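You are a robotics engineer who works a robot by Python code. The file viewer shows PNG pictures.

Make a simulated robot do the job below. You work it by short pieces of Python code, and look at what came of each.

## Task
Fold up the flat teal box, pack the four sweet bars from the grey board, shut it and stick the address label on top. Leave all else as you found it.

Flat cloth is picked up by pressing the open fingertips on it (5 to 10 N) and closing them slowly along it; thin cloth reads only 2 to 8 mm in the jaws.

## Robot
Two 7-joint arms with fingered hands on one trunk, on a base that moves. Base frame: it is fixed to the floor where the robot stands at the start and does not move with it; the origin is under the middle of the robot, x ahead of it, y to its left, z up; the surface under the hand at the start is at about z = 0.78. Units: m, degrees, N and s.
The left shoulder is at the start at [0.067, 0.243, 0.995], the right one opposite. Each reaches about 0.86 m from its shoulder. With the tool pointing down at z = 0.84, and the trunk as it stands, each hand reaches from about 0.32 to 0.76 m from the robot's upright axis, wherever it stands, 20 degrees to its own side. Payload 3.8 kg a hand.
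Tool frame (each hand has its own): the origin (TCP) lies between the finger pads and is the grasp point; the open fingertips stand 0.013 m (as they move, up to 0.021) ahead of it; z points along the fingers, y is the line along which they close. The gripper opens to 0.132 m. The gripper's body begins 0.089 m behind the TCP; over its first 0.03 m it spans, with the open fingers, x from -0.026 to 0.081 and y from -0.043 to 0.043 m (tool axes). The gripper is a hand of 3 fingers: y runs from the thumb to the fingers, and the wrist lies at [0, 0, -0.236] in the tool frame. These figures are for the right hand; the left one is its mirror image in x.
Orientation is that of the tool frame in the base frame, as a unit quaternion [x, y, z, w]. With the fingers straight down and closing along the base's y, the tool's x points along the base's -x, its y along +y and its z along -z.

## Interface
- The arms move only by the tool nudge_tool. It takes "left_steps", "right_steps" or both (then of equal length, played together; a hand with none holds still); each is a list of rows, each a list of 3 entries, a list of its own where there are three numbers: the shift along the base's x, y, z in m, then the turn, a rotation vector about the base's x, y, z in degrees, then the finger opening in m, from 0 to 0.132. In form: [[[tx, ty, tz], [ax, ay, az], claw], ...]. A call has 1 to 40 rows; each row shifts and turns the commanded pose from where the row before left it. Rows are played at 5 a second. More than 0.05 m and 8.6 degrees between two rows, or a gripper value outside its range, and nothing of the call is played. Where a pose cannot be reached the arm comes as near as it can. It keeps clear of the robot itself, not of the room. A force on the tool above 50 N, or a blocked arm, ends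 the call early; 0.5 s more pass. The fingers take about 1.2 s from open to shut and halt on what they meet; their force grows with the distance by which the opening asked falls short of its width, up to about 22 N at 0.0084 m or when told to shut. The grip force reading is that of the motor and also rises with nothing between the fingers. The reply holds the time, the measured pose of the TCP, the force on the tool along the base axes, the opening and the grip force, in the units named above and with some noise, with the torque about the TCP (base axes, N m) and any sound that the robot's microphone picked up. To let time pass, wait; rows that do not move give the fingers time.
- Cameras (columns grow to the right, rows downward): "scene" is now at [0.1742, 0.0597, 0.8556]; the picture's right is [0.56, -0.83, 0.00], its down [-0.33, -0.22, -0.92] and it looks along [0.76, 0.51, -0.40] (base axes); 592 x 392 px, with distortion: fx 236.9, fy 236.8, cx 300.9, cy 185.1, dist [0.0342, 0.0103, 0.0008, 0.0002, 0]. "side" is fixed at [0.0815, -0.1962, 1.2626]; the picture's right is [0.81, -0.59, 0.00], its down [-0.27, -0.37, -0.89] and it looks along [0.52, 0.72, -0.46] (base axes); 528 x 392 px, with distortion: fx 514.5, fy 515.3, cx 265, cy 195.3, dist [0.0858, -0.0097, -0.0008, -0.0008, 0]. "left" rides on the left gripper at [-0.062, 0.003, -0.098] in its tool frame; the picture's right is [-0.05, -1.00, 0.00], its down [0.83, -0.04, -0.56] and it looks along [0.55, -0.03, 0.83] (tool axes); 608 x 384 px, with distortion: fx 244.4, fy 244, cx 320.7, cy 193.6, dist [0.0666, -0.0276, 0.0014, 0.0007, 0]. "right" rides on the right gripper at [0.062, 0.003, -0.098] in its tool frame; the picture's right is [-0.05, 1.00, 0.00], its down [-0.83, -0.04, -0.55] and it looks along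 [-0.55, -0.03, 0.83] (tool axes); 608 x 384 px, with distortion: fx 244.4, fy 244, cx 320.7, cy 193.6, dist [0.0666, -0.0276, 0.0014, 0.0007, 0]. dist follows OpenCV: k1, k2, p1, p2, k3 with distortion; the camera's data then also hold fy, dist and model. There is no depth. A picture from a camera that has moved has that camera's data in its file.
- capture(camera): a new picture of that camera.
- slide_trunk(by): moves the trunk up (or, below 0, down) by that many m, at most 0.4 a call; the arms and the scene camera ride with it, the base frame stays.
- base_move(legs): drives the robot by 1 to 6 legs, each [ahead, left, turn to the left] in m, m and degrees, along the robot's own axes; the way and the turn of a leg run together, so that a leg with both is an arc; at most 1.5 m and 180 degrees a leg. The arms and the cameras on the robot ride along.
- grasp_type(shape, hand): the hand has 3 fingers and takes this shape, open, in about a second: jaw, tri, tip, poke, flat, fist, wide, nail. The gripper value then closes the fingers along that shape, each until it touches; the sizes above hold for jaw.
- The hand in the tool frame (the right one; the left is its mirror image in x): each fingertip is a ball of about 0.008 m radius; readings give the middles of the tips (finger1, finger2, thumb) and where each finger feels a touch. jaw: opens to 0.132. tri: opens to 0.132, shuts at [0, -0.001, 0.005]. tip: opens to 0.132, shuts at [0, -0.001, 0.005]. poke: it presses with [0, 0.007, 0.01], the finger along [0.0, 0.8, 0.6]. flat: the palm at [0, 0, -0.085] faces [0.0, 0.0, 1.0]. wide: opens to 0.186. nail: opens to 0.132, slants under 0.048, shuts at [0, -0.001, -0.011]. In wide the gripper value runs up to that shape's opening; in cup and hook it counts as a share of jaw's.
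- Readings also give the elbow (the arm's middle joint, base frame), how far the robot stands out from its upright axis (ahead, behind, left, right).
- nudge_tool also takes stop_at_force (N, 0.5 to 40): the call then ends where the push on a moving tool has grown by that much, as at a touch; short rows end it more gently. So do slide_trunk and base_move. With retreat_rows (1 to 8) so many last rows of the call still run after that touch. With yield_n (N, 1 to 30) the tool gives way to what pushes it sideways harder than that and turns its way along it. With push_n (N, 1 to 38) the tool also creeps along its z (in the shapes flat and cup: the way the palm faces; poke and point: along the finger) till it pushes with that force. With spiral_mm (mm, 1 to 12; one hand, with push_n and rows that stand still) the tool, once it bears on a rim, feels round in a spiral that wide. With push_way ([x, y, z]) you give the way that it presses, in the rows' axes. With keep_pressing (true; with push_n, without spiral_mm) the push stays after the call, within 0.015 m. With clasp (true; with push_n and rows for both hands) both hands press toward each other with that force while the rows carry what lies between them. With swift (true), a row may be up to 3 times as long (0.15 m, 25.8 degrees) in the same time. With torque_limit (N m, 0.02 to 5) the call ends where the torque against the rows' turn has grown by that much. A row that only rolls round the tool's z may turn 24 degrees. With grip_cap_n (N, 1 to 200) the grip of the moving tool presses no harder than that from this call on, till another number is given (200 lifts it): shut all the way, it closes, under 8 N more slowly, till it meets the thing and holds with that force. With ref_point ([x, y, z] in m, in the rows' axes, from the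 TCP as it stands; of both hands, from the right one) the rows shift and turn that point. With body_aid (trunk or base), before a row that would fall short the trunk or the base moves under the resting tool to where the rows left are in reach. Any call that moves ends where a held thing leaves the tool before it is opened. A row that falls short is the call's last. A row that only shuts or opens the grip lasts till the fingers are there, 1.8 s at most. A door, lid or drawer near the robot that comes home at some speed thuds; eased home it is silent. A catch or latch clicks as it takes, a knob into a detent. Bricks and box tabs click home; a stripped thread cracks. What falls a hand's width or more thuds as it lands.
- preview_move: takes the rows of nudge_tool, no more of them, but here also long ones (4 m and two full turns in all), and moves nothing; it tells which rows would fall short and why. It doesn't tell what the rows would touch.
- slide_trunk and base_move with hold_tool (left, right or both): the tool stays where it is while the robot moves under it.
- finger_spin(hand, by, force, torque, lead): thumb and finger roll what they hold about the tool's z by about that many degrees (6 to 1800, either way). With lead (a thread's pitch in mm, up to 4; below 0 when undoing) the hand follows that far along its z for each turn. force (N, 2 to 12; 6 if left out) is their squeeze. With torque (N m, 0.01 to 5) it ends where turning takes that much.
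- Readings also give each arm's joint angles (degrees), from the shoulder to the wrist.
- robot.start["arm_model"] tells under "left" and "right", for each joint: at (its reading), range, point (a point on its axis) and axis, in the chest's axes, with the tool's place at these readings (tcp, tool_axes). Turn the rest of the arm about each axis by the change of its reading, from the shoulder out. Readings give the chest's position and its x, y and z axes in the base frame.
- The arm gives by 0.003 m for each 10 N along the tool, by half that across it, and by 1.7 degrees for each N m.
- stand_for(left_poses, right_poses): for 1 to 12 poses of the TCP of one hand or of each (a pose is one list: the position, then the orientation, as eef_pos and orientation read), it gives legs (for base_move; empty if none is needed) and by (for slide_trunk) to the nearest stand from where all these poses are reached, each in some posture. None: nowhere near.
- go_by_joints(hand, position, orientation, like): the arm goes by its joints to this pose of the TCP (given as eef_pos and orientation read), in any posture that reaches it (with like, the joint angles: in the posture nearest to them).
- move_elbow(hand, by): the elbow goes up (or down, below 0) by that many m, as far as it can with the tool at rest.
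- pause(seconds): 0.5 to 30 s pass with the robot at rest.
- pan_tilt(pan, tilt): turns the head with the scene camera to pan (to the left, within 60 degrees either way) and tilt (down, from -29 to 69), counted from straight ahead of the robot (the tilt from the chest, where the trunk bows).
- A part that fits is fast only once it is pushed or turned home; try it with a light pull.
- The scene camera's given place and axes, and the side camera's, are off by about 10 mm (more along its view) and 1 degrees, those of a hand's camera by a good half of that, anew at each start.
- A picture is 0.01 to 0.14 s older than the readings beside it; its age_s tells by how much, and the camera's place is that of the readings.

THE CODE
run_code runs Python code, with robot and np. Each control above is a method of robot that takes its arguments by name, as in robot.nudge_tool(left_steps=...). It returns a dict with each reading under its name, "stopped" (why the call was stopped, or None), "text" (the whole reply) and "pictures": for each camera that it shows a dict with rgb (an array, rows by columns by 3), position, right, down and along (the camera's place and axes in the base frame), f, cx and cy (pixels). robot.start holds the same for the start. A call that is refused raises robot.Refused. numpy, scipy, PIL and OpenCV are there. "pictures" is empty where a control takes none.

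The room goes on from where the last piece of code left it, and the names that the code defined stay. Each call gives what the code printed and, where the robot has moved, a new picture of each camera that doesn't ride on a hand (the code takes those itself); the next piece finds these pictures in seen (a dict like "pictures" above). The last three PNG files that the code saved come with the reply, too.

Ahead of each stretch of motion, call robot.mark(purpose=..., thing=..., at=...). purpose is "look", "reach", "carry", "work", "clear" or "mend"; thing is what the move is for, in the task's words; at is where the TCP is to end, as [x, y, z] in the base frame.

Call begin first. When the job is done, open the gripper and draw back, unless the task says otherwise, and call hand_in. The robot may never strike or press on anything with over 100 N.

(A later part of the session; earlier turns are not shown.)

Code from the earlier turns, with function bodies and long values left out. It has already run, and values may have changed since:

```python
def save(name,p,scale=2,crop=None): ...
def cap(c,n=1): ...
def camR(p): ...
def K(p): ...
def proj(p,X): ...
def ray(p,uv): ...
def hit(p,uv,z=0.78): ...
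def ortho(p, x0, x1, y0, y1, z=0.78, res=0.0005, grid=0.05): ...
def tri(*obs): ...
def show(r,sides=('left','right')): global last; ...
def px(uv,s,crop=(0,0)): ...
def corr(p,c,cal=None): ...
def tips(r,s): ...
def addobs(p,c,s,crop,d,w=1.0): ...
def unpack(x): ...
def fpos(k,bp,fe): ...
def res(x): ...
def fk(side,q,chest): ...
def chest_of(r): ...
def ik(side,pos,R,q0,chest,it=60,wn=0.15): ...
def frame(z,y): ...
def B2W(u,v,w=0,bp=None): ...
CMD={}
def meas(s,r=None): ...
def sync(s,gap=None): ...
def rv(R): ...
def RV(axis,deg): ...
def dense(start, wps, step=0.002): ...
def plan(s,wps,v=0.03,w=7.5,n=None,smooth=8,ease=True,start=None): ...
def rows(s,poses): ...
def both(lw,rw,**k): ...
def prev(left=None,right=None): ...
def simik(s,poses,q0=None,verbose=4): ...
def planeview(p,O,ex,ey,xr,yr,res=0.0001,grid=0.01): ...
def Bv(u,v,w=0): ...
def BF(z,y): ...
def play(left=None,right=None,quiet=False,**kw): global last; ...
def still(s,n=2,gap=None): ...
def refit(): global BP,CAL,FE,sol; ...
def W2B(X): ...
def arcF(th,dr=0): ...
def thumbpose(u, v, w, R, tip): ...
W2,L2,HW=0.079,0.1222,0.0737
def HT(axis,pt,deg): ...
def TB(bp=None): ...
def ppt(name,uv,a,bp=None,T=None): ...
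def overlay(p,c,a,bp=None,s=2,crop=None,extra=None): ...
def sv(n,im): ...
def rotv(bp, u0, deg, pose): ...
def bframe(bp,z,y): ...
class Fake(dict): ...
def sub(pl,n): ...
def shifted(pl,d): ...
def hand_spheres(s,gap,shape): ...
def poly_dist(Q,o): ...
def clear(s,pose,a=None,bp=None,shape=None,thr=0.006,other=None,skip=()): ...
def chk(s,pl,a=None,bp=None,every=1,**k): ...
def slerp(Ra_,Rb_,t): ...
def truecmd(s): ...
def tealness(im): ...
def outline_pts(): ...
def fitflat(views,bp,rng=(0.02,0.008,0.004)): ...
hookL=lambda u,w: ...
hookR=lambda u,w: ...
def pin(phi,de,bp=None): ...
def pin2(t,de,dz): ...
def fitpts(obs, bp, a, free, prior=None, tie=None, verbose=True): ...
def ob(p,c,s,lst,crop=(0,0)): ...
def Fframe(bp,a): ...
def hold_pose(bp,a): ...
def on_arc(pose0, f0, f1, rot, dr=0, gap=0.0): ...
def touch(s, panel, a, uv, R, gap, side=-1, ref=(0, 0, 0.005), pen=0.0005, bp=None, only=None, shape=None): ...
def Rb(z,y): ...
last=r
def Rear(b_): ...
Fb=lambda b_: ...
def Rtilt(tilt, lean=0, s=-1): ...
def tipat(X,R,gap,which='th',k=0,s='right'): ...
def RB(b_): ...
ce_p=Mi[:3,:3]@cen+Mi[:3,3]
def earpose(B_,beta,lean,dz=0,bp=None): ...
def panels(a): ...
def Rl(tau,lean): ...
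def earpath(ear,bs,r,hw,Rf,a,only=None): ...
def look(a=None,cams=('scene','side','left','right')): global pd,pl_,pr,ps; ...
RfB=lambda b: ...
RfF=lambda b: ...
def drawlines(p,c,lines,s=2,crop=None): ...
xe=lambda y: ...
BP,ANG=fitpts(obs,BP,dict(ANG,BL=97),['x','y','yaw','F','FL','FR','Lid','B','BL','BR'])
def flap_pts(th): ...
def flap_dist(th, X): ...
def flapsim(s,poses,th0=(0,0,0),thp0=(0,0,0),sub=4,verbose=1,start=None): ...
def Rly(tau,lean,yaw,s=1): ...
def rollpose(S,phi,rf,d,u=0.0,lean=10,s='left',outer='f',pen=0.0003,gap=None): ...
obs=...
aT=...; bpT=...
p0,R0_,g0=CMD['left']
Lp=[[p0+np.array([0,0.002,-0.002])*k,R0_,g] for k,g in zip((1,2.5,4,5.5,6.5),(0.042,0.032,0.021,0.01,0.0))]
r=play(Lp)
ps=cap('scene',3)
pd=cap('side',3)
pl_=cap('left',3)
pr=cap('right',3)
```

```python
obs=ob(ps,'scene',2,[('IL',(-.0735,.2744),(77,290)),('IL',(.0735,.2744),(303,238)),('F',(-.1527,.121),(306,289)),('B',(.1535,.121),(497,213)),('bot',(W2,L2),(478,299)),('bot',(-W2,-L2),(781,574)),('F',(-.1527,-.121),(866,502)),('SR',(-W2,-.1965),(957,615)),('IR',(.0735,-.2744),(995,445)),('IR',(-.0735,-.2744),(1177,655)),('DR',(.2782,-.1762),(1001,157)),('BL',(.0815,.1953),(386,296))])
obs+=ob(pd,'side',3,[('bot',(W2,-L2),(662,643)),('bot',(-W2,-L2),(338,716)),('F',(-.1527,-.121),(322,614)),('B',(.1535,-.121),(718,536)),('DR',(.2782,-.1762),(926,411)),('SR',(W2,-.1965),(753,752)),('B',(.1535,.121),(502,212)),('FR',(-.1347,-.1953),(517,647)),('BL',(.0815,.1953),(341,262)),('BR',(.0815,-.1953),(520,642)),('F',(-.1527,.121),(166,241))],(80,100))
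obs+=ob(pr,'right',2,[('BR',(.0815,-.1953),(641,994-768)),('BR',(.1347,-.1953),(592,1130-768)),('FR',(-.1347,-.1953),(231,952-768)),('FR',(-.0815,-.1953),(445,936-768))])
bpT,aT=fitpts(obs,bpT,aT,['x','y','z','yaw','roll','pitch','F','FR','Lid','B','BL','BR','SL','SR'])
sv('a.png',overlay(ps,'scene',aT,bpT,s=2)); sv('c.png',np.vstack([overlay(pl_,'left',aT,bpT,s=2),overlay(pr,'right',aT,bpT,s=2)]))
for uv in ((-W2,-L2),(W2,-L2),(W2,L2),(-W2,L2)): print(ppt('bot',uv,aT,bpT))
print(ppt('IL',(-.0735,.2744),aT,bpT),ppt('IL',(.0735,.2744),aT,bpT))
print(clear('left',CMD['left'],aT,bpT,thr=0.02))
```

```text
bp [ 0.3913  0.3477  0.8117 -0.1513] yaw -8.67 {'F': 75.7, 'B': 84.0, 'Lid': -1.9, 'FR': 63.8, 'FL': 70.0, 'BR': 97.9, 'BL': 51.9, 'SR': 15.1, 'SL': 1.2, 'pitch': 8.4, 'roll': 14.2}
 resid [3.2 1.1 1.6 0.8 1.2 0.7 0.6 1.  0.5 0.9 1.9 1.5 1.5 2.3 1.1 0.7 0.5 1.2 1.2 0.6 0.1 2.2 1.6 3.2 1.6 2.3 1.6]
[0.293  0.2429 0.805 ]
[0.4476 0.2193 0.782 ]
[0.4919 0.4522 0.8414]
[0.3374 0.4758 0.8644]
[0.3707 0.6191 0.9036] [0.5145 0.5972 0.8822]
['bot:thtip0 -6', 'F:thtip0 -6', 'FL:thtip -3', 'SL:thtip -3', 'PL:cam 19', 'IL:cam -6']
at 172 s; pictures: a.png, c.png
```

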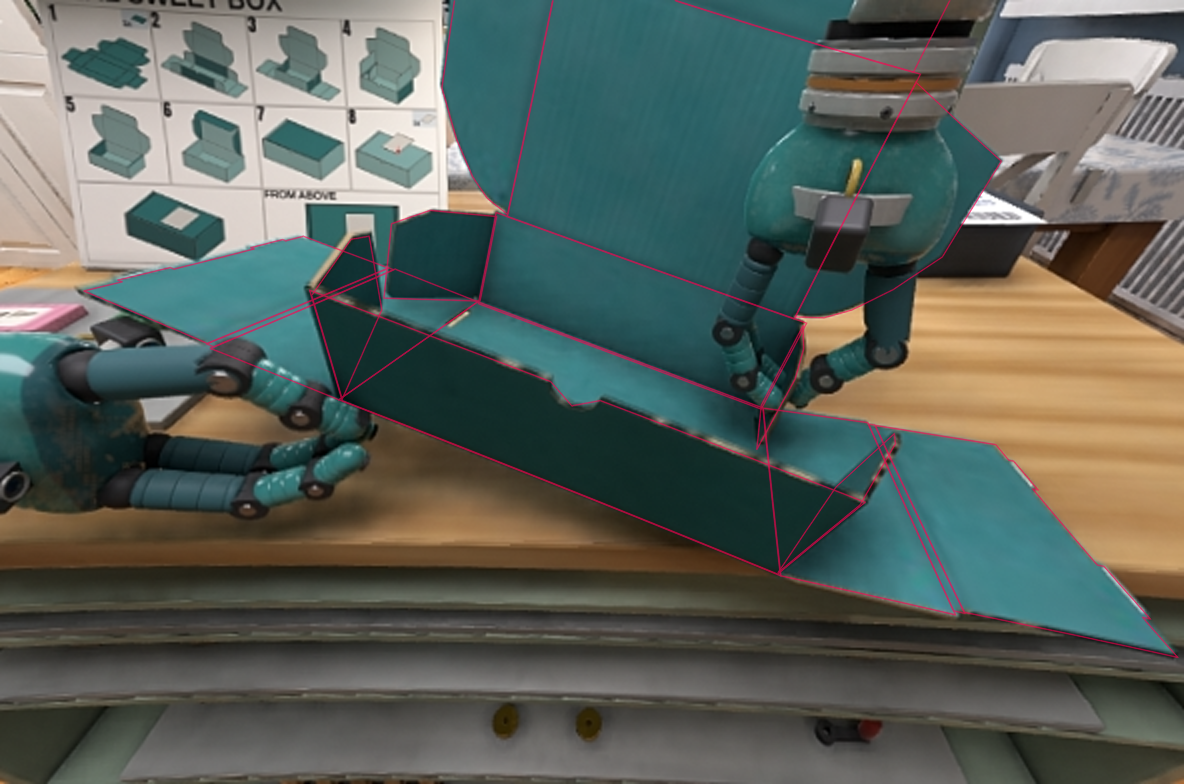

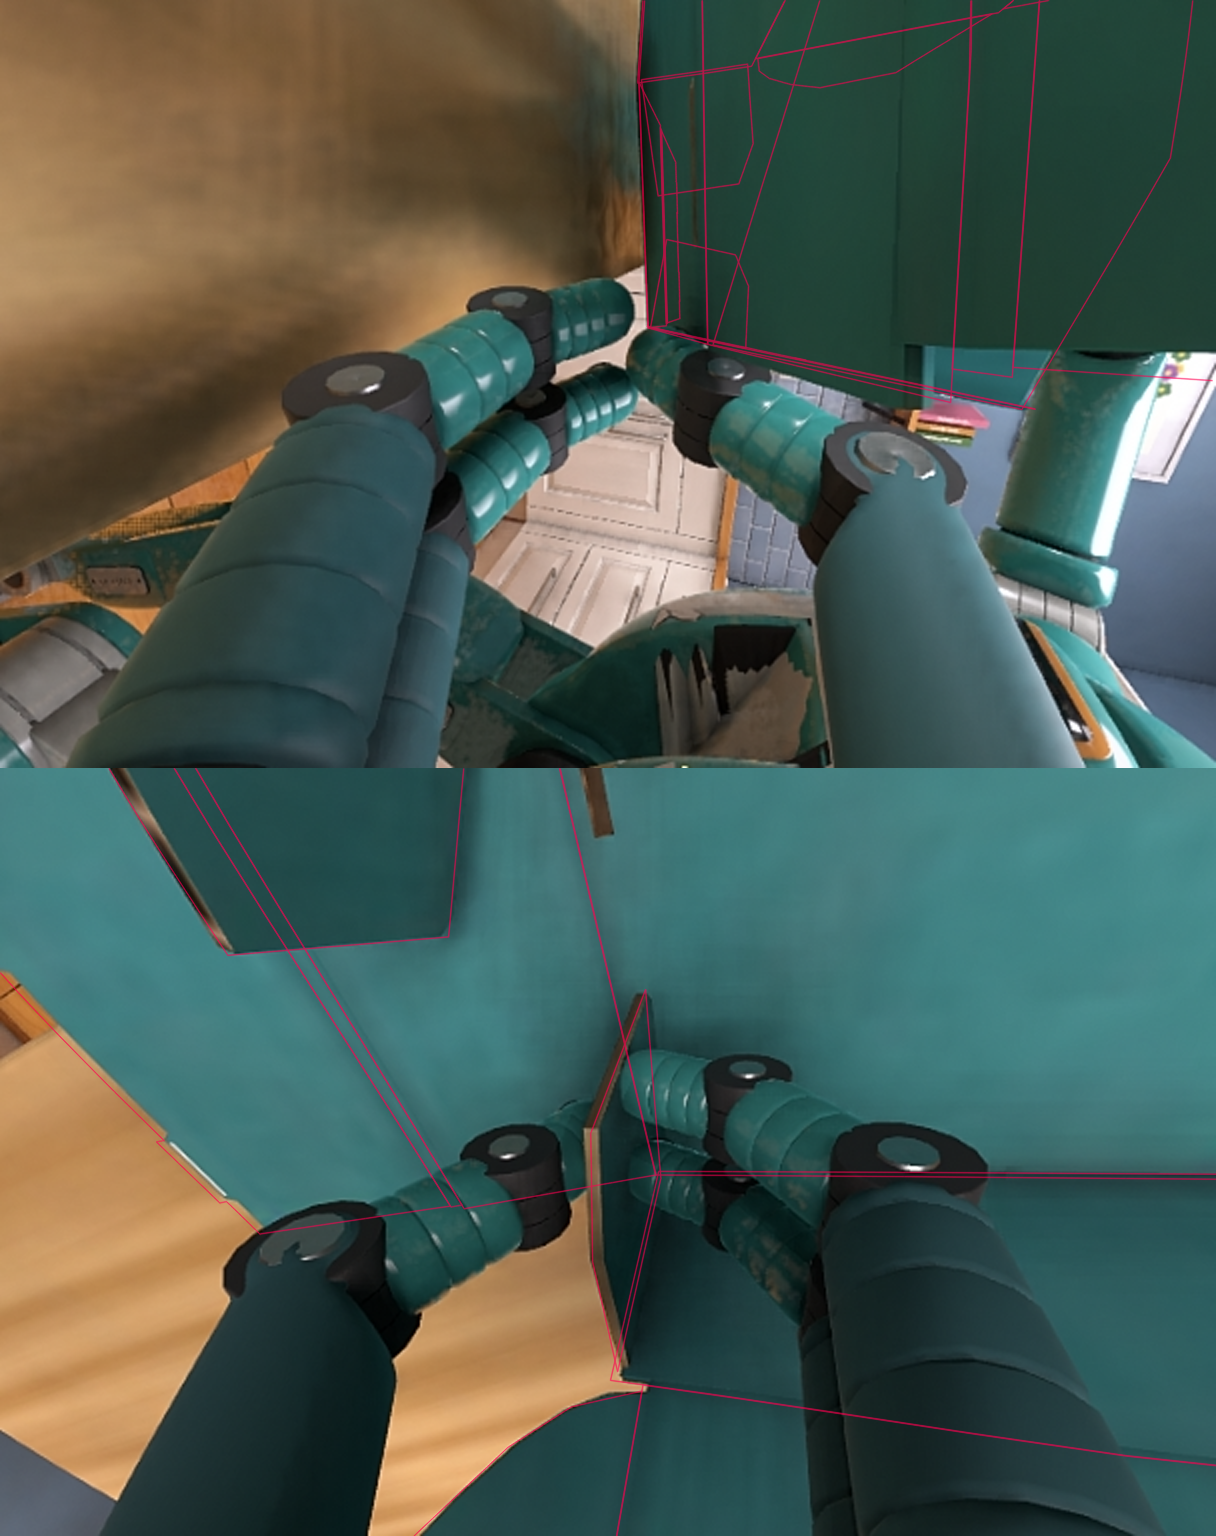

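```python
r=robot.pause(seconds=3); last=r; print(r['text'])
F_=[];T_=[];Fr=[];Tr=[]
for i in range(6):
    r=robot.pause(seconds=0.5); F_.append(r['left_contact_force']);T_.append(r['left_ft_torque']);Fr.append(r['right_contact_force']);Tr.append(r['right_ft_torque'])
print(np.mean(F_,0),np.std(F_,0),np.mean(T_,0),np.std(T_,0)); print(np.mean(Fr,0),np.mean(Tr,0))
```

```text
time: 175.4
left_eef_pos: [0.3303, 0.4733, 0.8505]
left_orientation: [-0.091, 0.781, -0.61, 0.1]
left_contact_force: [-0.8, 0.5, -1.5]
left_mean force: [0.03, 0.37, -1.13]
left_ft_torque: [0.02, 0.0, 0.04]
left_finger_gap: 0.0001
left_grasp_force: 21.9
left_shape: wide
left_fingertips: [[-0.012, 0.0029, 0.0041], [0.0125, 0.0025, 0.0049], [0.0003, -0.001, 0.0012]]
left_joint angles: [8.4, 55.0, -19.8, 107.7, -52.2, 45.1, -90.9]
left_elbow: [-0.0015, 0.8113, 0.9675]
right_eef_pos: [0.4041, 0.2241, 0.8382]
right_orientation: [0.146, 0.989, 0.006, -0.026]
right_contact_force: [0.8, -1.0, 2.7]
right_mean force: [0.43, -0.49, 3.63]
right_ft_torque: [0.05, -0.08, 0.0]
right_finger_gap: 0.0085
right_grasp_force: 22.1
right_shape: jaw
right_fingertips: [[0.0122, 0.0083, 0.0029], [-0.0125, 0.0075, 0.0034], [-0.0001, -0.006, 0.0008]]
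right_touch: [[0.011, 0.0026, 0.0057], [-0.0122, 0.0033, 0.0045], [0.0004, -0.0007, 0.0005]]
right_joint angles: [104.3, 44.0, -105.6, 96.9, 100.2, -59.5, -4.1]
right_elbow: [0.3063, -0.0153, 1.2226]
trunk travel left (down, up): [-0.464, 0.018]
robot x, y, heading: [-0.0456, 0.3154, 0.4]
stands out: [0.51, 0.28, 0.578, 0.404]
chest position: [-0.0486, 0.3142, 1.1679]
chest axes: [[0.9792, 0.0019, -0.2029], [-0.002, 1.0, 0.0], [0.2029, 0.0004, 0.9792]]
head pan, tilt: [4.9, 37.9]
stops so far: 1
[ 0.2     0.8667 -0.3833] [0.3651 0.4853 0.6768] [0.015  0.0133 0.0033] [0.018  0.0125 0.0111]
[ 0.05   -0.4667  3.6   ] [ 0.0683 -0.0733 -0.0133]
at 179 s; pictures: scene, side
```

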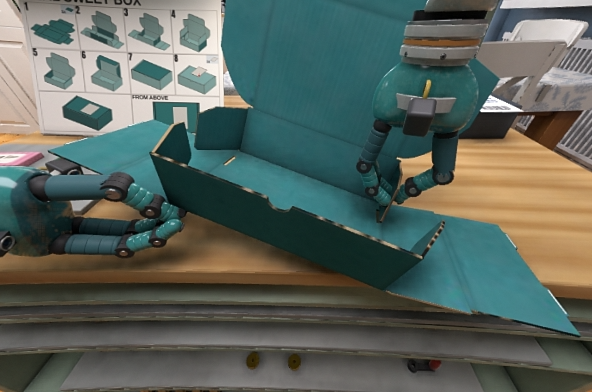

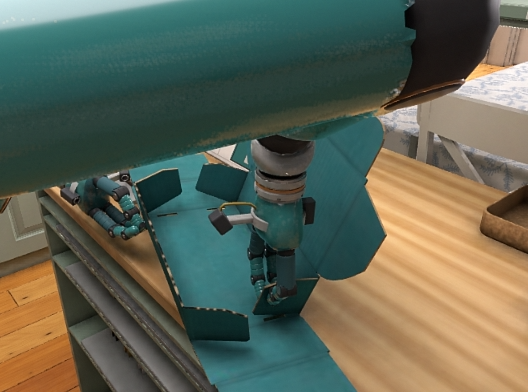

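```python
ps=cap('scene',3); pd=cap('side',3); pl_=cap('left',3); pr=cap('right',3)
sv('a.png',overlay(ps,'scene',aT,bpT,s=2)); sv('b.png',overlay(pd,'side',aT,bpT,s=3,crop=(80,100,420,392))); sv('c.png',np.vstack([overlay(pl_,'left',aT,bpT,s=2),overlay(pr,'right',aT,bpT,s=2)]))
```

```text
at 179 s; pictures: a.png, b.png, c.png
```

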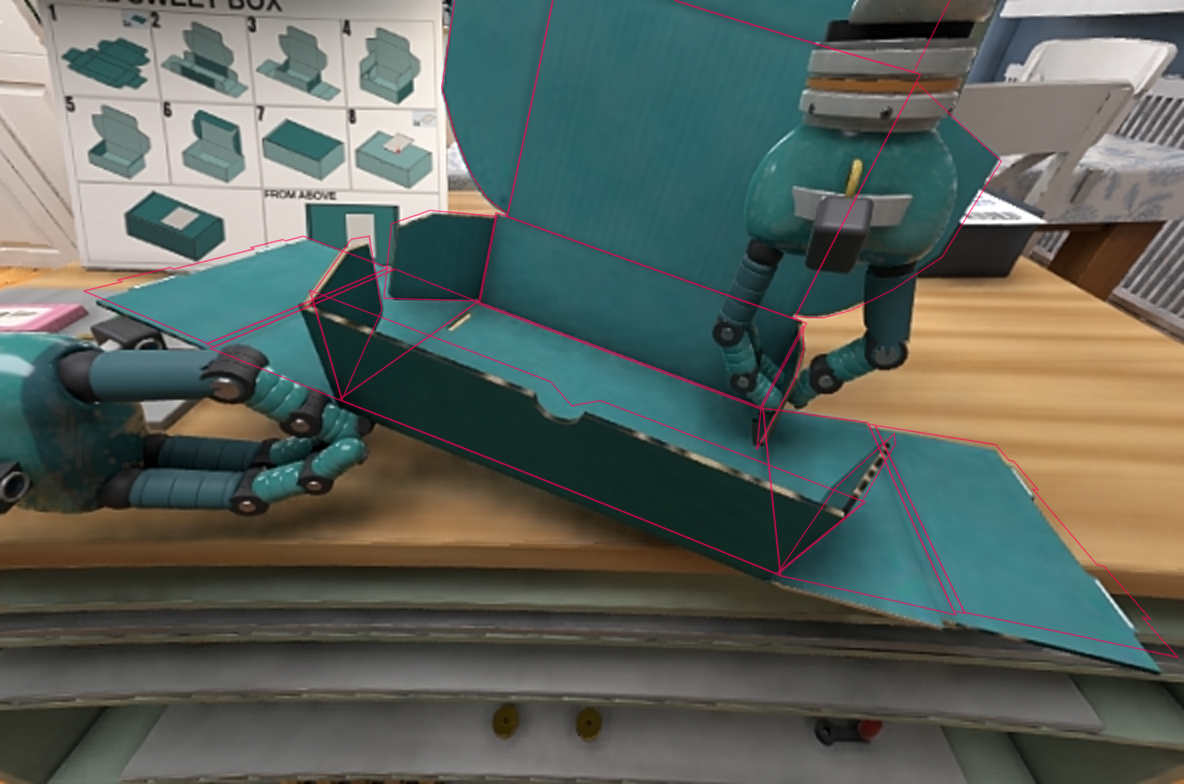

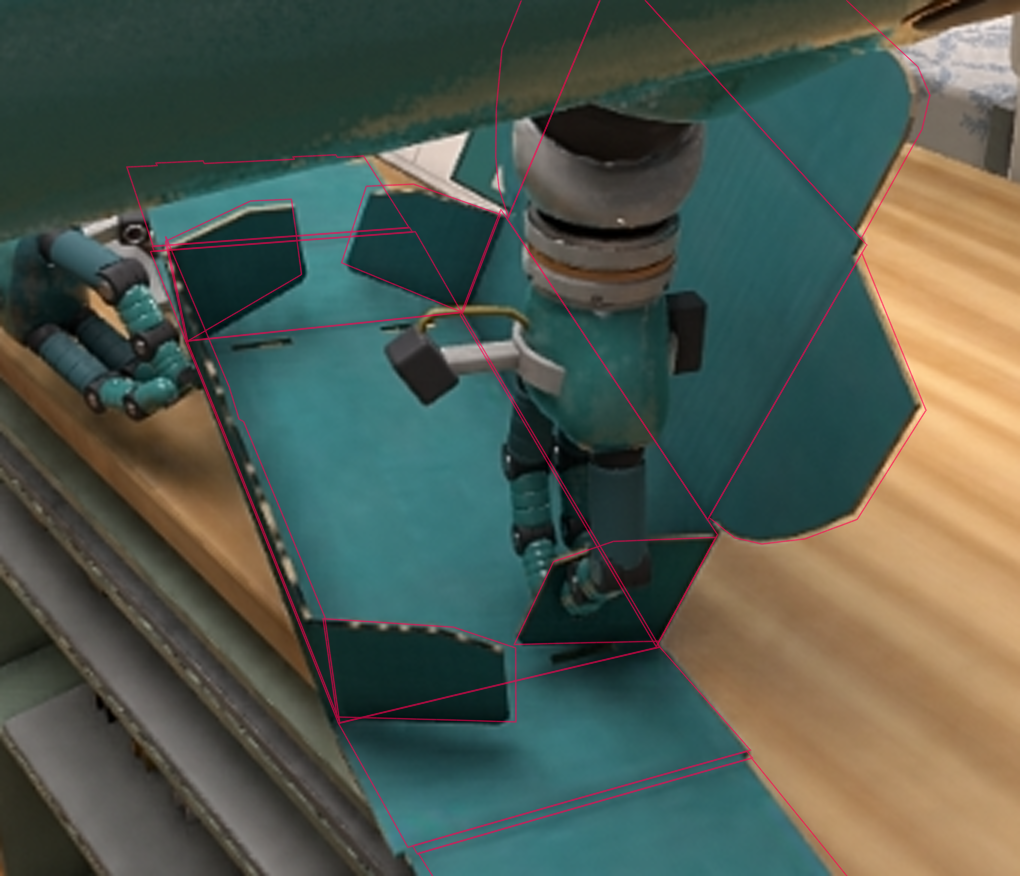

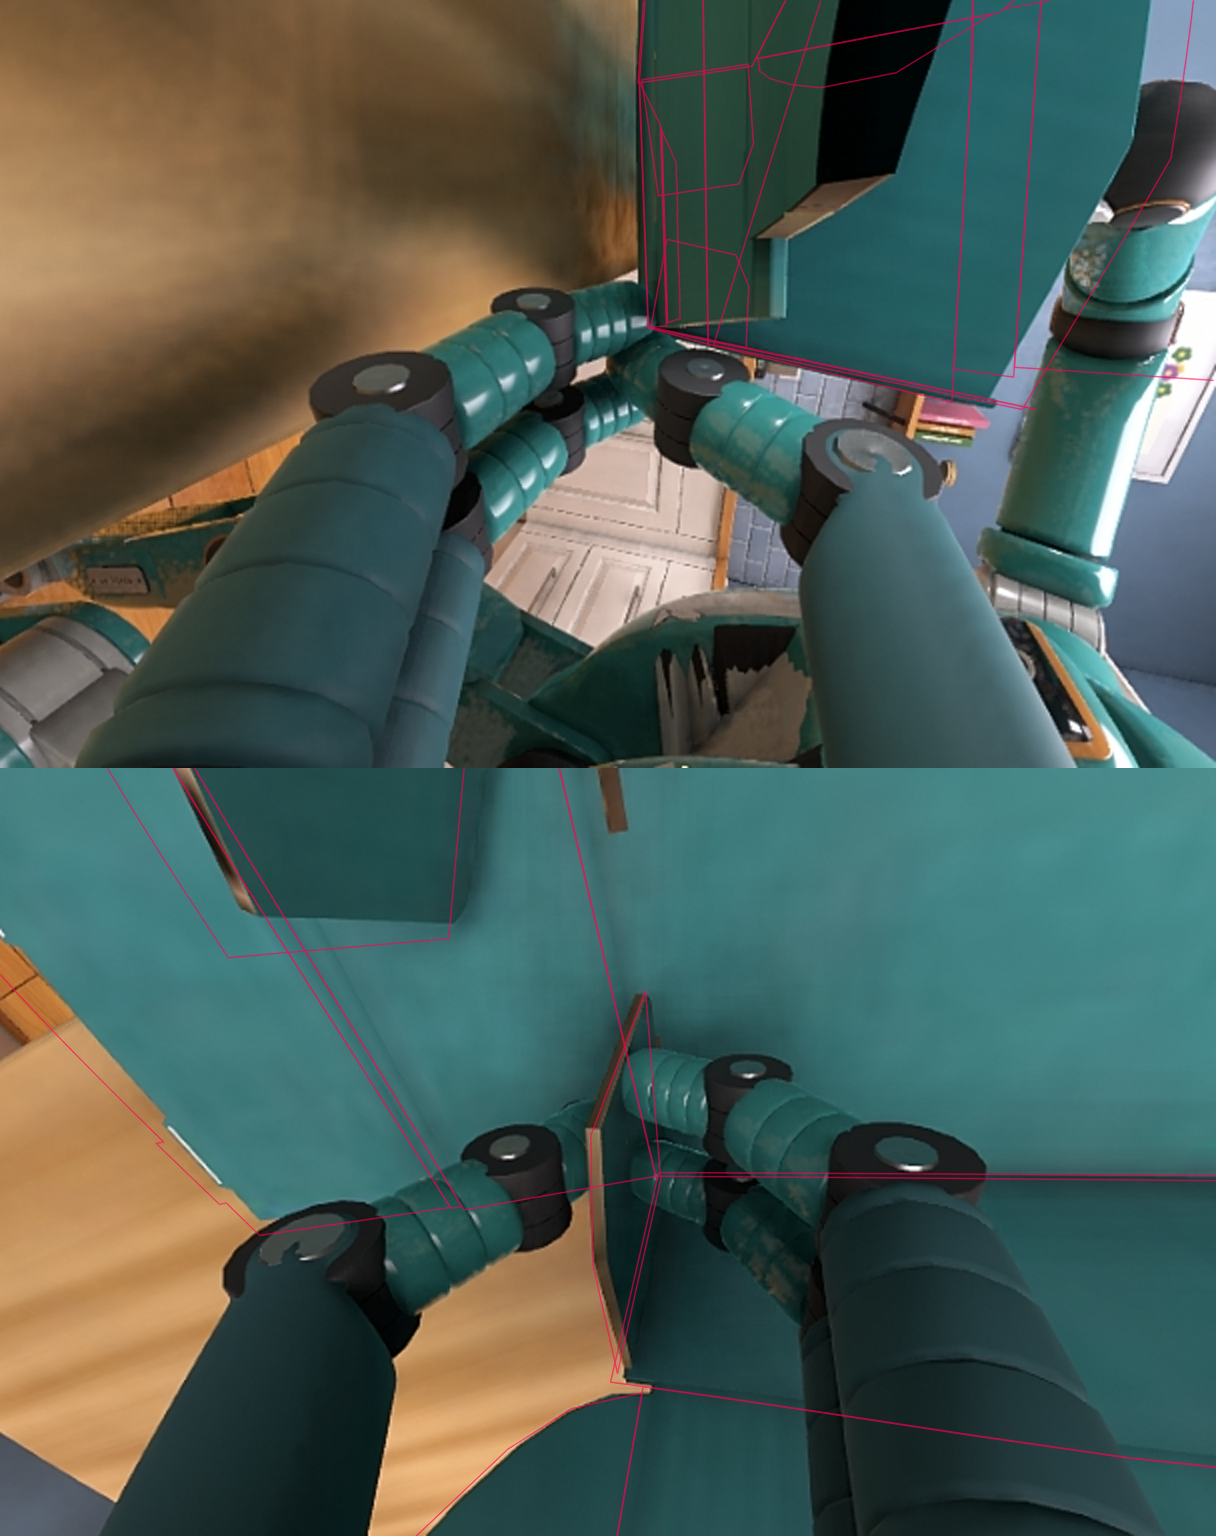

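```python
obs=ob(ps,'scene',2,[('IL',(-.0735,.2744),(95,302)),('IL',(.0735,.2744),(304,242)),('F',(-.1527,.121),(301,306)),('B',(.1535,.121),(498,216)),('bot',(W2,L2),(479,302)),('bot',(-W2,-L2),(772,582)),('F',(-.1527,-.121),(845,516)),('SR',(-W2,-.1965),(944,627)),('IR',(.0735,-.2744),(998,449)),('IR',(-.0735,-.2744),(1160,673)),('DR',(.2782,-.1762),(1000,160)),('BL',(.0815,.1953),(391,298))])
obs+=ob(pd,'side',3,[('bot',(W2,-L2),(661,643)),('bot',(-W2,-L2),(333,718)),('F',(-.1527,-.121),(305,617)),('B',(.1535,-.121),(716,537)),('DR',(.2782,-.1762),(920,407)),('SR',(W2,-.1965),(750,753)),('B',(.1535,.121),(502,213)),('FR',(-.1347,-.1953),(504,649)),('BL',(.0815,.1953),(347,267)),('BR',(.0815,-.1953),(520,642)),('F',(-.1527,.121),(169,249))],(80,100))
obs+=ob(pr,'right',2,[('BR',(.0815,-.1953),(641,994-768)),('BR',(.1347,-.1953),(593,1130-768)),('FR',(-.1347,-.1953),(251,913-768)),('FR',(-.0815,-.1953),(458,922-768))])
bpT,aT=fitpts(obs,bpT,aT,['x','y','z','yaw','roll','pitch','F','FR','Lid','B','BL','BR','SL','SR'])
for uv in ((-W2,-L2),(W2,-L2),(W2,L2),(-W2,L2)): print(ppt('bot',uv,aT,bpT))
print(ppt('IL',(-.0735,.2744),aT,bpT),ppt('IL',(.0735,.2744),aT,bpT))
print(clear('left',CMD['left'],aT,bpT,thr=0.02), tips(last,'left'))
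print(ppt('BR',(ce_p[0],ce_p[1],-0.001),aT,bpT),CMD['right'][0],meas('right')[0])
T_,O_=panels(aT); Mi=np.linalg.inv(TB(bpT)@T_['BR']); print(Mi@np.r_[meas('right')[0],1], ce_p)
print(np.degrees(np.arctan2(-CMD['right'][1][0,1],CMD['right'][1][1,1])))
```

```text
bp [ 0.3931  0.3504  0.81   -0.1785] yaw -10.23 {'F': 75.8, 'B': 81.5, 'Lid': -1.5, 'FR': 63.6, 'FL': 70.0, 'BR': 96.3, 'BL': 54.0, 'SR': 14.2, 'SL': 1.2, 'pitch': 6.3, 'roll': 13.4}
 resid [1.7 2.6 1.1 1.2 0.5 2.1 0.2 2.1 0.7 1.3 0.6 2.4 1.7 3.  2.4 1.3 0.5 2.2 1.1 1.4 0.5 2.7 2.  3.5 1.1 1.8 1.2]
[0.2924 0.2478 0.7993]
[0.4469 0.22   0.7819]
[0.4953 0.4528 0.8382]
[0.3407 0.4807 0.8556]
[0.3764 0.6239 0.8931] [0.5202 0.598  0.8769]
['bot:thtip0 -1', 'F:thtip0 -6', 'FL:thtip -2', 'SL:f1tip 2', 'PL:cam 13', 'IL:cam -17'] [[0.3429 0.4733 0.8473]
 [0.3195 0.466  0.8464]
 [0.3304 0.4719 0.8512]]
[0.4045 0.2227 0.8388] [0.4039 0.2229 0.8397] [0.4041 0.2241 0.8382]
[ 0.1229 -0.1774  0.0001  1.    ] [ 0.1238 -0.1769  0.0005]
-16.792223720940786
at 179 s; pictures: none, as the robot has not moved
```

```python
Cc=np.array([0.4469,0.220,0.782])
def rolled(psi,rho,C=None):
    # box pose rolled by rho about its right edge, back right corner at C
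    C=Cc if C is None else C; Rz=RV((0,0,1),psi)
    c=C+Rz@np.array([-W2,L2*np.cos(np.radians(rho)),L2*np.sin(np.radians(rho))])
    return np.r_[c,np.radians(psi)]
def earpose2(psi,rho,B_,beta,tilt,lean,dv=0,dz=0,C=None):
    bp=rolled(psi,rho,C); a=dict(ANG,B=B_,BR=beta,roll=rho,pitch=0)
    X=ppt('BR',(ce_p[0],ce_p[1],-0.001),a,bp)
    R=RV((0,0,1),psi-(beta-90))@RV((0,1,0),-lean)@RV((1,0,0),tilt)@frame((0,0,-1),(0,1,0))
    return (X+RV((0,0,1),psi)@np.array([0,dv,dz])-R@np.array([0,0.0005,0.0006]),R,0.0)
pz=earpose2(-10,13.5,75,96,27,0,dv=-0.002); print(pz[0],CMD['right'][0],pz[1][:,2])
a1=dict(aT,roll=13.5,pitch=0,B=75,SR=14); bp1=rolled(-10,13.5)
print(clear('right',pz,a1,bp1,thr=0.01))
p0,R0_,_=CMD['left']
lw=[(p0+[0,0,-0.004],R0_,0),(p0+[-0.003,0,-0.012],R0_,0),(p0+[-0.018,0.004,-0.02],R0_,0),(p0+[-0.04,0.02,-0.022],R0_,0)]
Rp=plan('right',[pz],w=6.5); 
Lp=[[p0,R0_,0.0]]*3+plan('left',lw,v=0.012,smooth=3); print(len(Lp),len(Rp))
chk('left',Lp,a1,bp1,thr=0.004)
r=prev(Lp,Rp)
robot.mark(purpose='mend',thing='teal box',at=[float(x) for x in Lp[-1][0]])
r=play(Lp,Rp); print(r['right_ft_torque'])
ps=cap('scene',3); pd=cap('side',3); pl_=cap('left',3); pr=cap('right',3)
sv('a.png',overlay(ps,'scene',a1,bp1,s=2)); sv('b.png',overlay(pd,'side',a1,bp1,s=3,crop=(80,100,420,392))); sv('c.png',np.vstack([overlay(pl_,'left',a1,bp1,s=2),overlay(pr,'right',a1,bp1,s=2)]))
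```

```text
[0.4038 0.2184 0.8391] [0.4039 0.2229 0.8397] [ 0.1251  0.4364 -0.891 ]
['BR:f2mid0 -4']
9 6
  l 0 ['bot:f1tip -6', 'F:thtip -6', 'FL:thtip -11', 'SL:f1mid0 -11', 'IL:cam -8']
  l 1 ['bot:f1tip -6', 'F:thtip -6', 'FL:thtip -11', 'SL:f1mid0 -11', 'IL:cam -8']
  l 2 ['bot:f1tip -6', 'F:thtip -6', 'FL:thtip -11', 'SL:f1mid0 -11', 'IL:cam -8']
  l 3 ['bot:f1tip0 -9', 'F:thtip -8', 'FL:thtip -10', 'SL:f1tip -8', 'IL:cam -14']
  l 4 ['bot:f1tip0 -2', 'F:thtip0 -8', 'FL:thtip -5', 'SL:f1tip -0', 'IL:cam -18']
  l 5 ['F:thtip0 4', 'IL:cam -11']
  l 6 ['IL:cam -1']
PREVIEW: every row is in reach
left fingertips at the last pose, as now bent (base frame): [[0.303, 0.493, 0.824], [0.28, 0.486, 0.824], [0.291, 0.49, 0.829]]
right fingertips at the last pose, as now bent (base frame): [[0.395, 0.231, 0.838], [0.418, 0.224, 0.838], [0.402, 0.213, 0.833]]
t 181.3 stopped None
left pos [0.29, 0.493, 0.8285] q [-0.087, 0.781, -0.611, 0.097] F [0.2, -0.1, -0.1] gap 0.0001 grip 21.8 wide J [0.3, 54.7, -16.6, 108.2, -50.3, 48.3, -97.7]
right pos [0.4046, 0.2192, 0.8375] q [0.134, 0.964, 0.229, 0.03] F [0.7, 0.8, 2.2] gap 0.008 grip 22.3 jaw J [93.4, 61.3, -101.5, 110.1, 89.2, -33.8, -8.1]
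  >> right_touch: [[0.0106, 0.0036, 0.0018], [-0.0114, 0.006, 0.0033], [-0.0001, 0.0019, 0.0025]]
  >> left joints allow a turn about the tool's z of: [90.0, -360.0]
  >> right joints allow a turn about the tool's z of: [180.0, -160.0]
  >> stops so far: 1
[0.02, 0.04, 0.05]
at 183 s; pictures: scene, side, a.png, b.png, c.png
```

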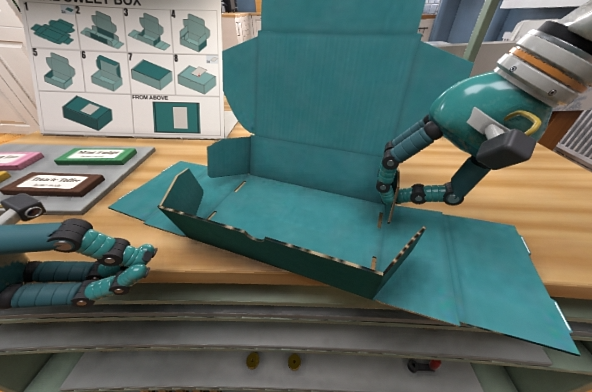

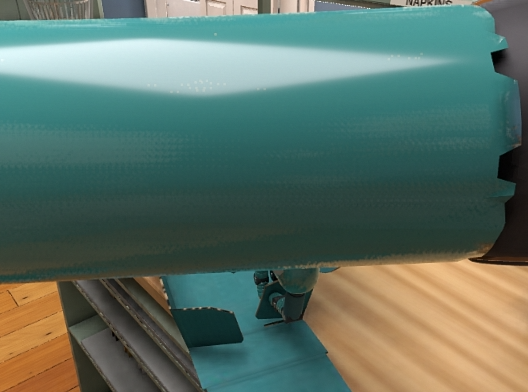

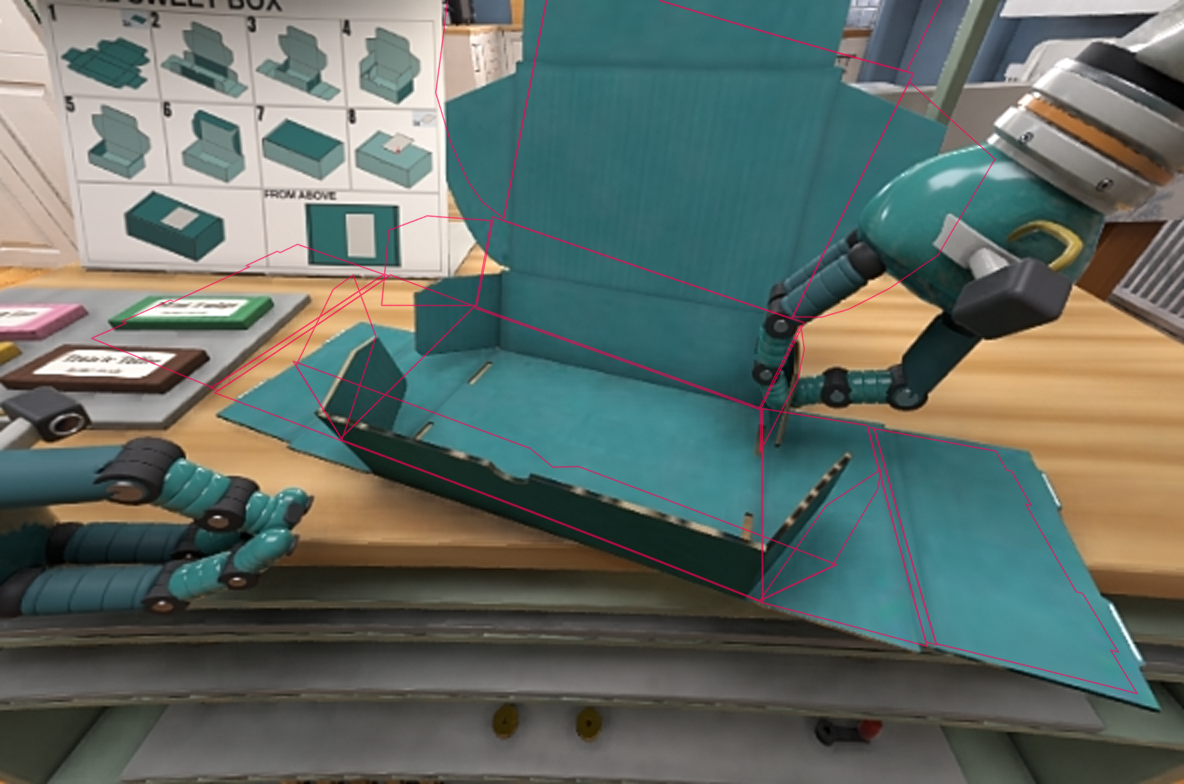

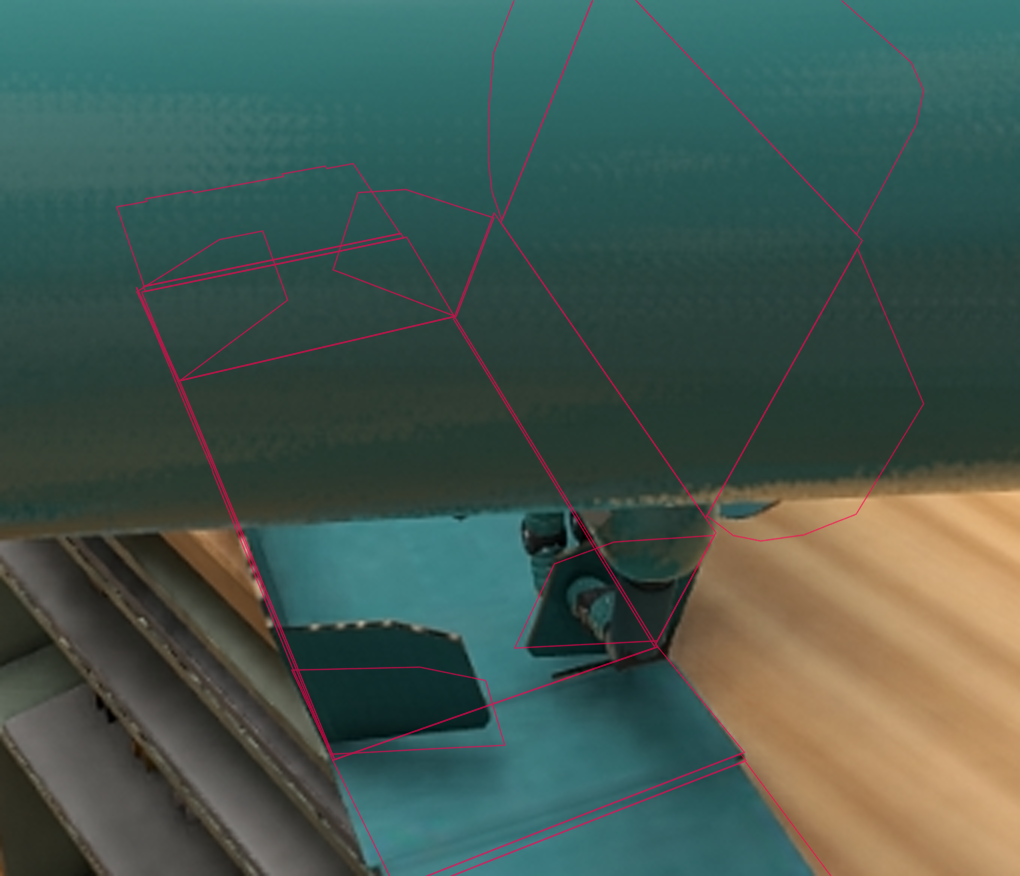

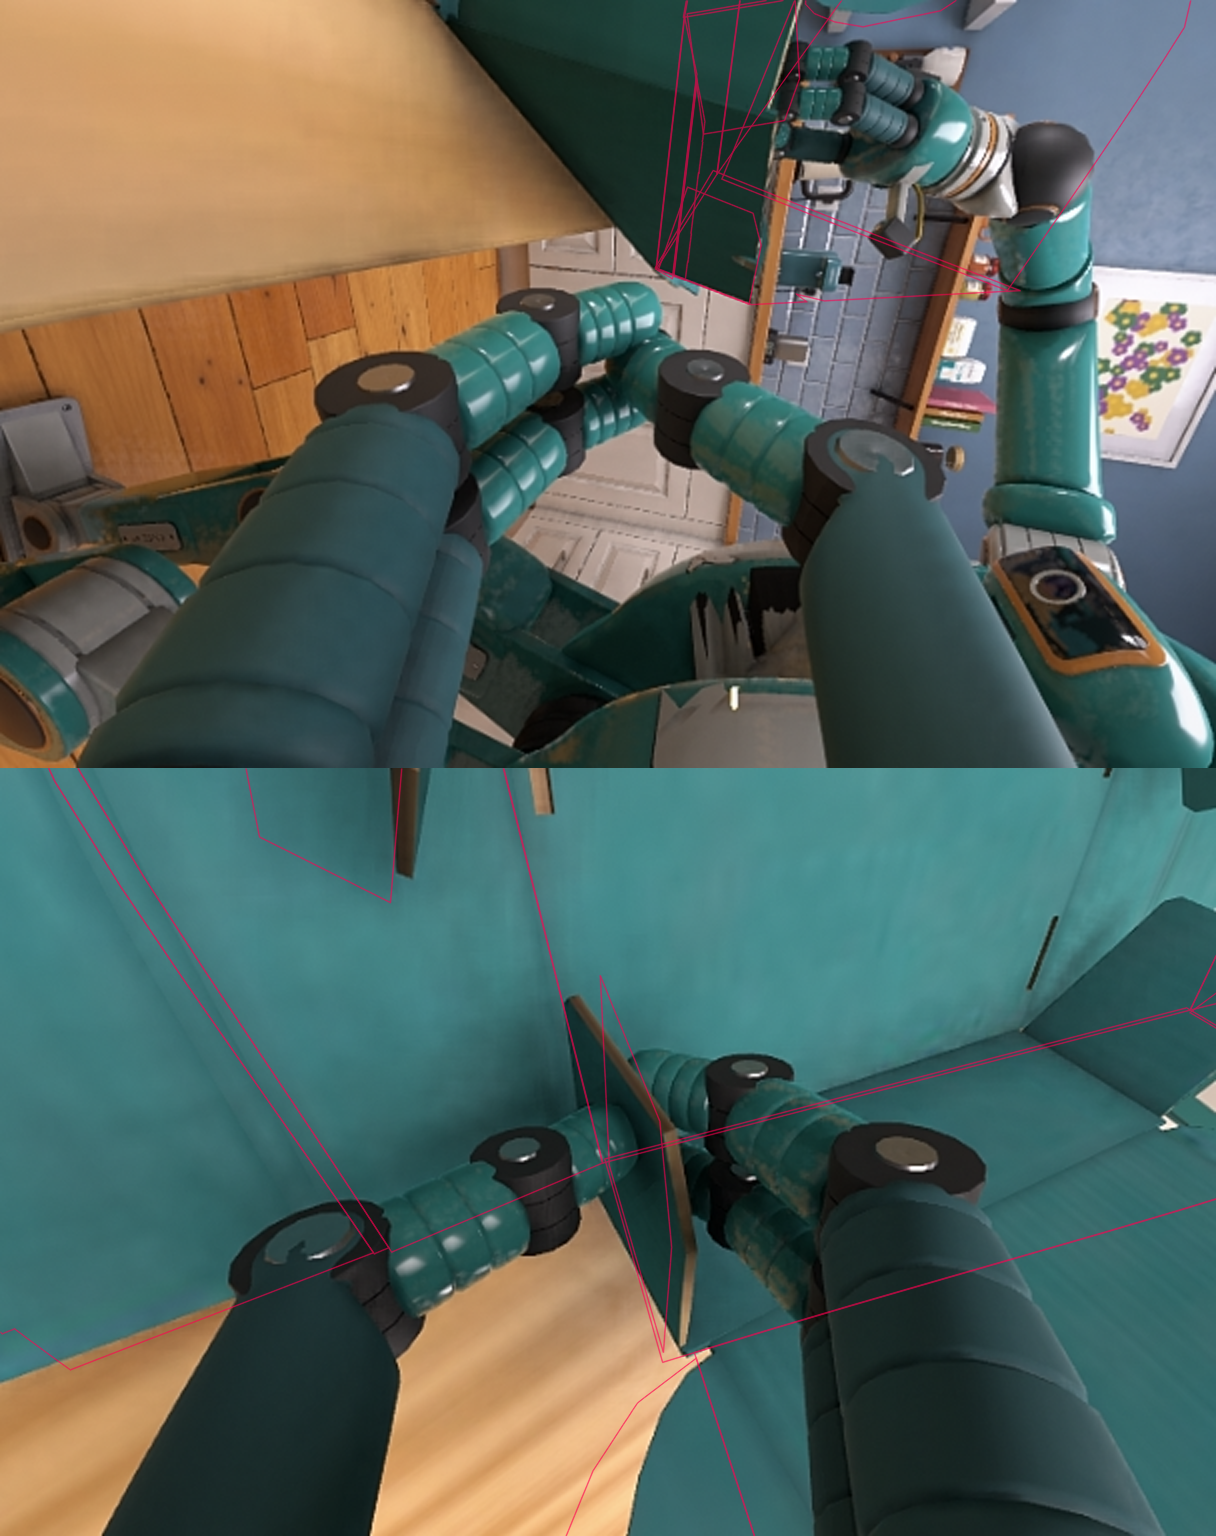

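```python
save('a.png',ps,4,(90,100,386,330)); save('b.png',ps,4,(296,140,592,370))
```

```text
at 183 s; pictures: a.png, b.png
```

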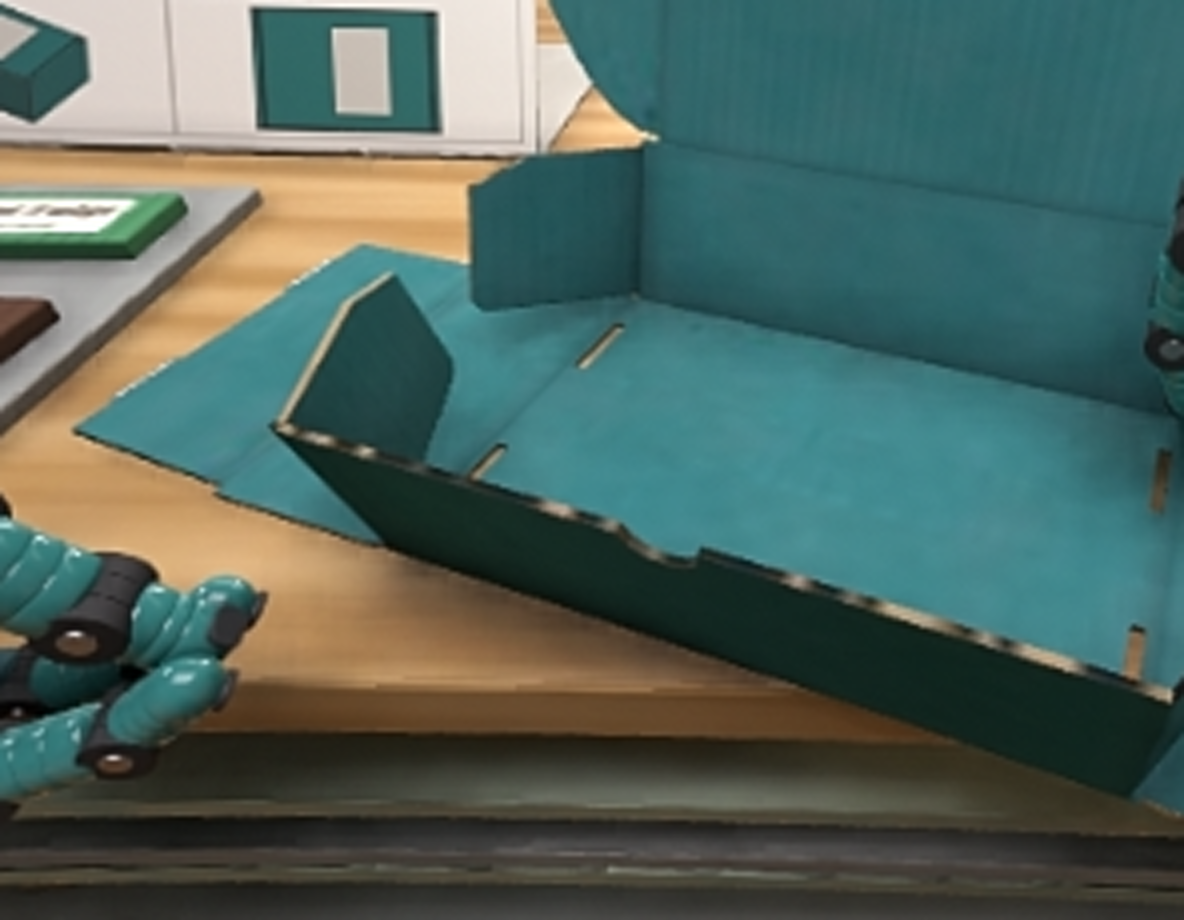

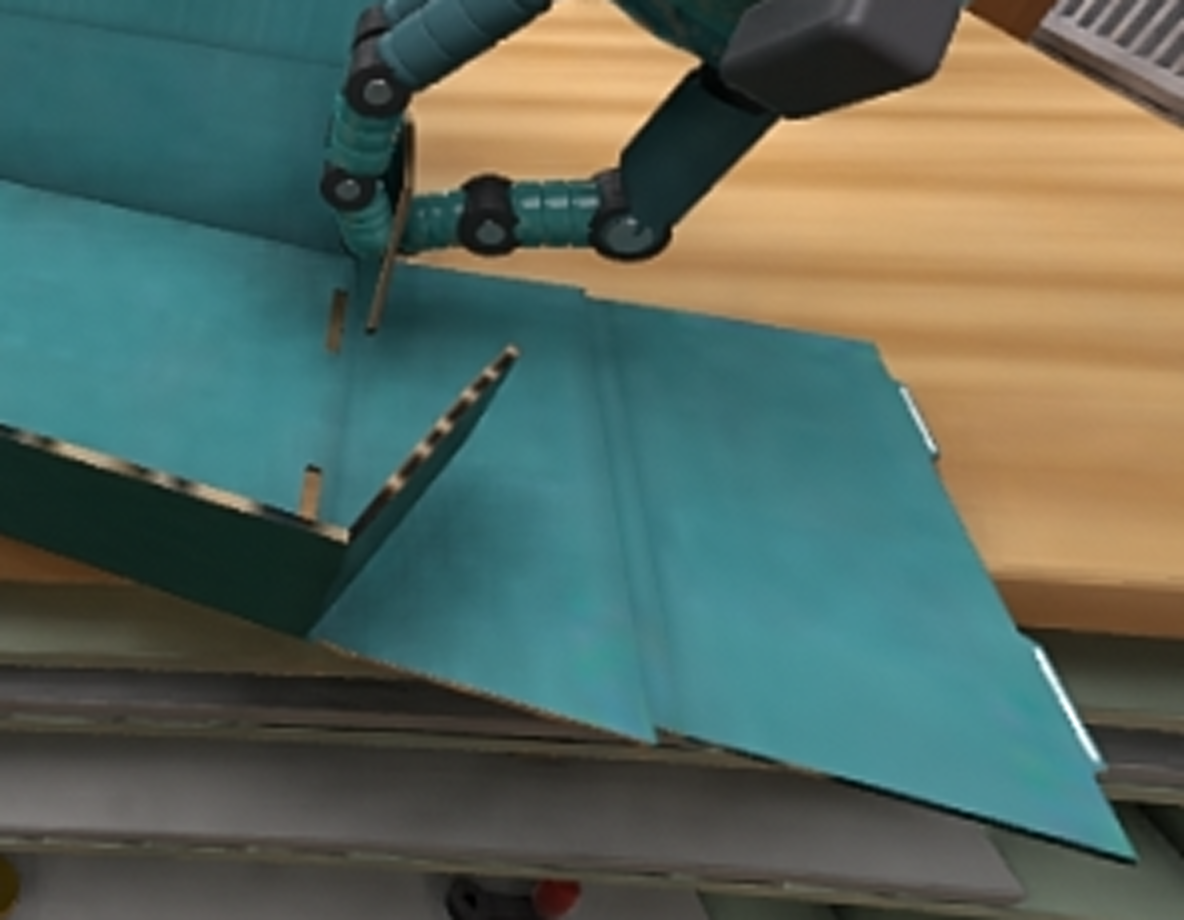

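```python
obs=ob(ps,'scene',4,[('IL',(-.0735,.2744),(75,430)),('IL',(.0735,.2744),(360,244)),('F',(-.1527,.121),(274,426)),('B',(.1535,.121),(644,146)),('bot',(W2,L2),(636,296)),('BL',(.1347,.1953),(471,186)),('BL',(.0815,.1953),(473,308)),('FL',(-.1347,.1953),(394,274)),('SL',(-W2,.1965),(214,495))],(90,100))
obs+=ob(ps,'scene',4,[('bot',(-W2,-L2),(309,636)),('F',(-.1527,-.121),(348,540)),('SR',(-W2,-.1965),(657,741)),('IR',(.0735,-.2744),(875,344)),('IR',(-.0735,-.2744),(1135,858)),('FR',(-.1347,-.1953),(515,349)),('BR',(.0815,-.1953),(370,331))],(296,140))
obs+=ob(pd,'side',3,[('FR',(-.1347,-.1953),(459,637)),('SR',(W2,-.1965),(746,759)),('BR',(.0815,-.1953),(526,655))],(80,100))
obs+=ob(pr,'right',2,[('BR',(.0815,-.1953),(571,997-768)),('BR',(.1347,-.1953),(670,1133-768)),('B',(.1535,-.121),(683,1352-768)),('bot',(W2,L2),(1021,1029-768)),('B',(.1535,.121),(1163,1118-768))])
BP,ANG=fitpts(obs,[0.395,0.355,0.782,np.radians(-14)],dict(aT,roll=0,pitch=0,SR=2,B=75,BR=88),['x','y','yaw','F','FR','FL','Lid','B','BL','BR','SL','SR'])
sv('a.png',overlay(ps,'scene',ANG,s=2)); sv('c.png',np.vstack([overlay(pl_,'left',ANG,s=2),overlay(pr,'right',ANG,s=2)]))
T_,O_=panels(ANG); Mi=np.linalg.inv(TB(BP)@T_['BR']); print(Mi@np.r_[meas('right')[0],1], ce_p)
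print(W2B(np.array([[xe(y),y,0.78] for y in (0.05,0.15,0.25,0.4,0.6)])))
```

```text
bp [ 0.4018  0.3507  0.782  -0.2691] yaw -15.42 {'F': 74.3, 'B': 72.6, 'Lid': -1.5, 'FR': 63.6, 'FL': 71.7, 'BR': 86.5, 'BL': 54.1, 'SR': 6.2, 'SL': 0.2}
 resid [0.2 1.2 0.4 1.7 0.8 0.8 1.  0.3 2.3 1.4 2.5 1.6 0.7 0.9 0.8 3.1 0.8 2.  1.1 4.4 1.7 3.7 0.7 4.7]
[ 0.1205 -0.1776 -0.0025  1.    ] [ 0.1238 -0.1769  0.0005]
[[ 0.0111 -0.3088 -0.002 ]
 [-0.0207 -0.2139 -0.002 ]
 [-0.0526 -0.1189 -0.002 ]
 [-0.1005  0.0235 -0.002 ]
 [-0.1642  0.2134 -0.002 ]]
at 183 s; pictures: a.png, c.png
```

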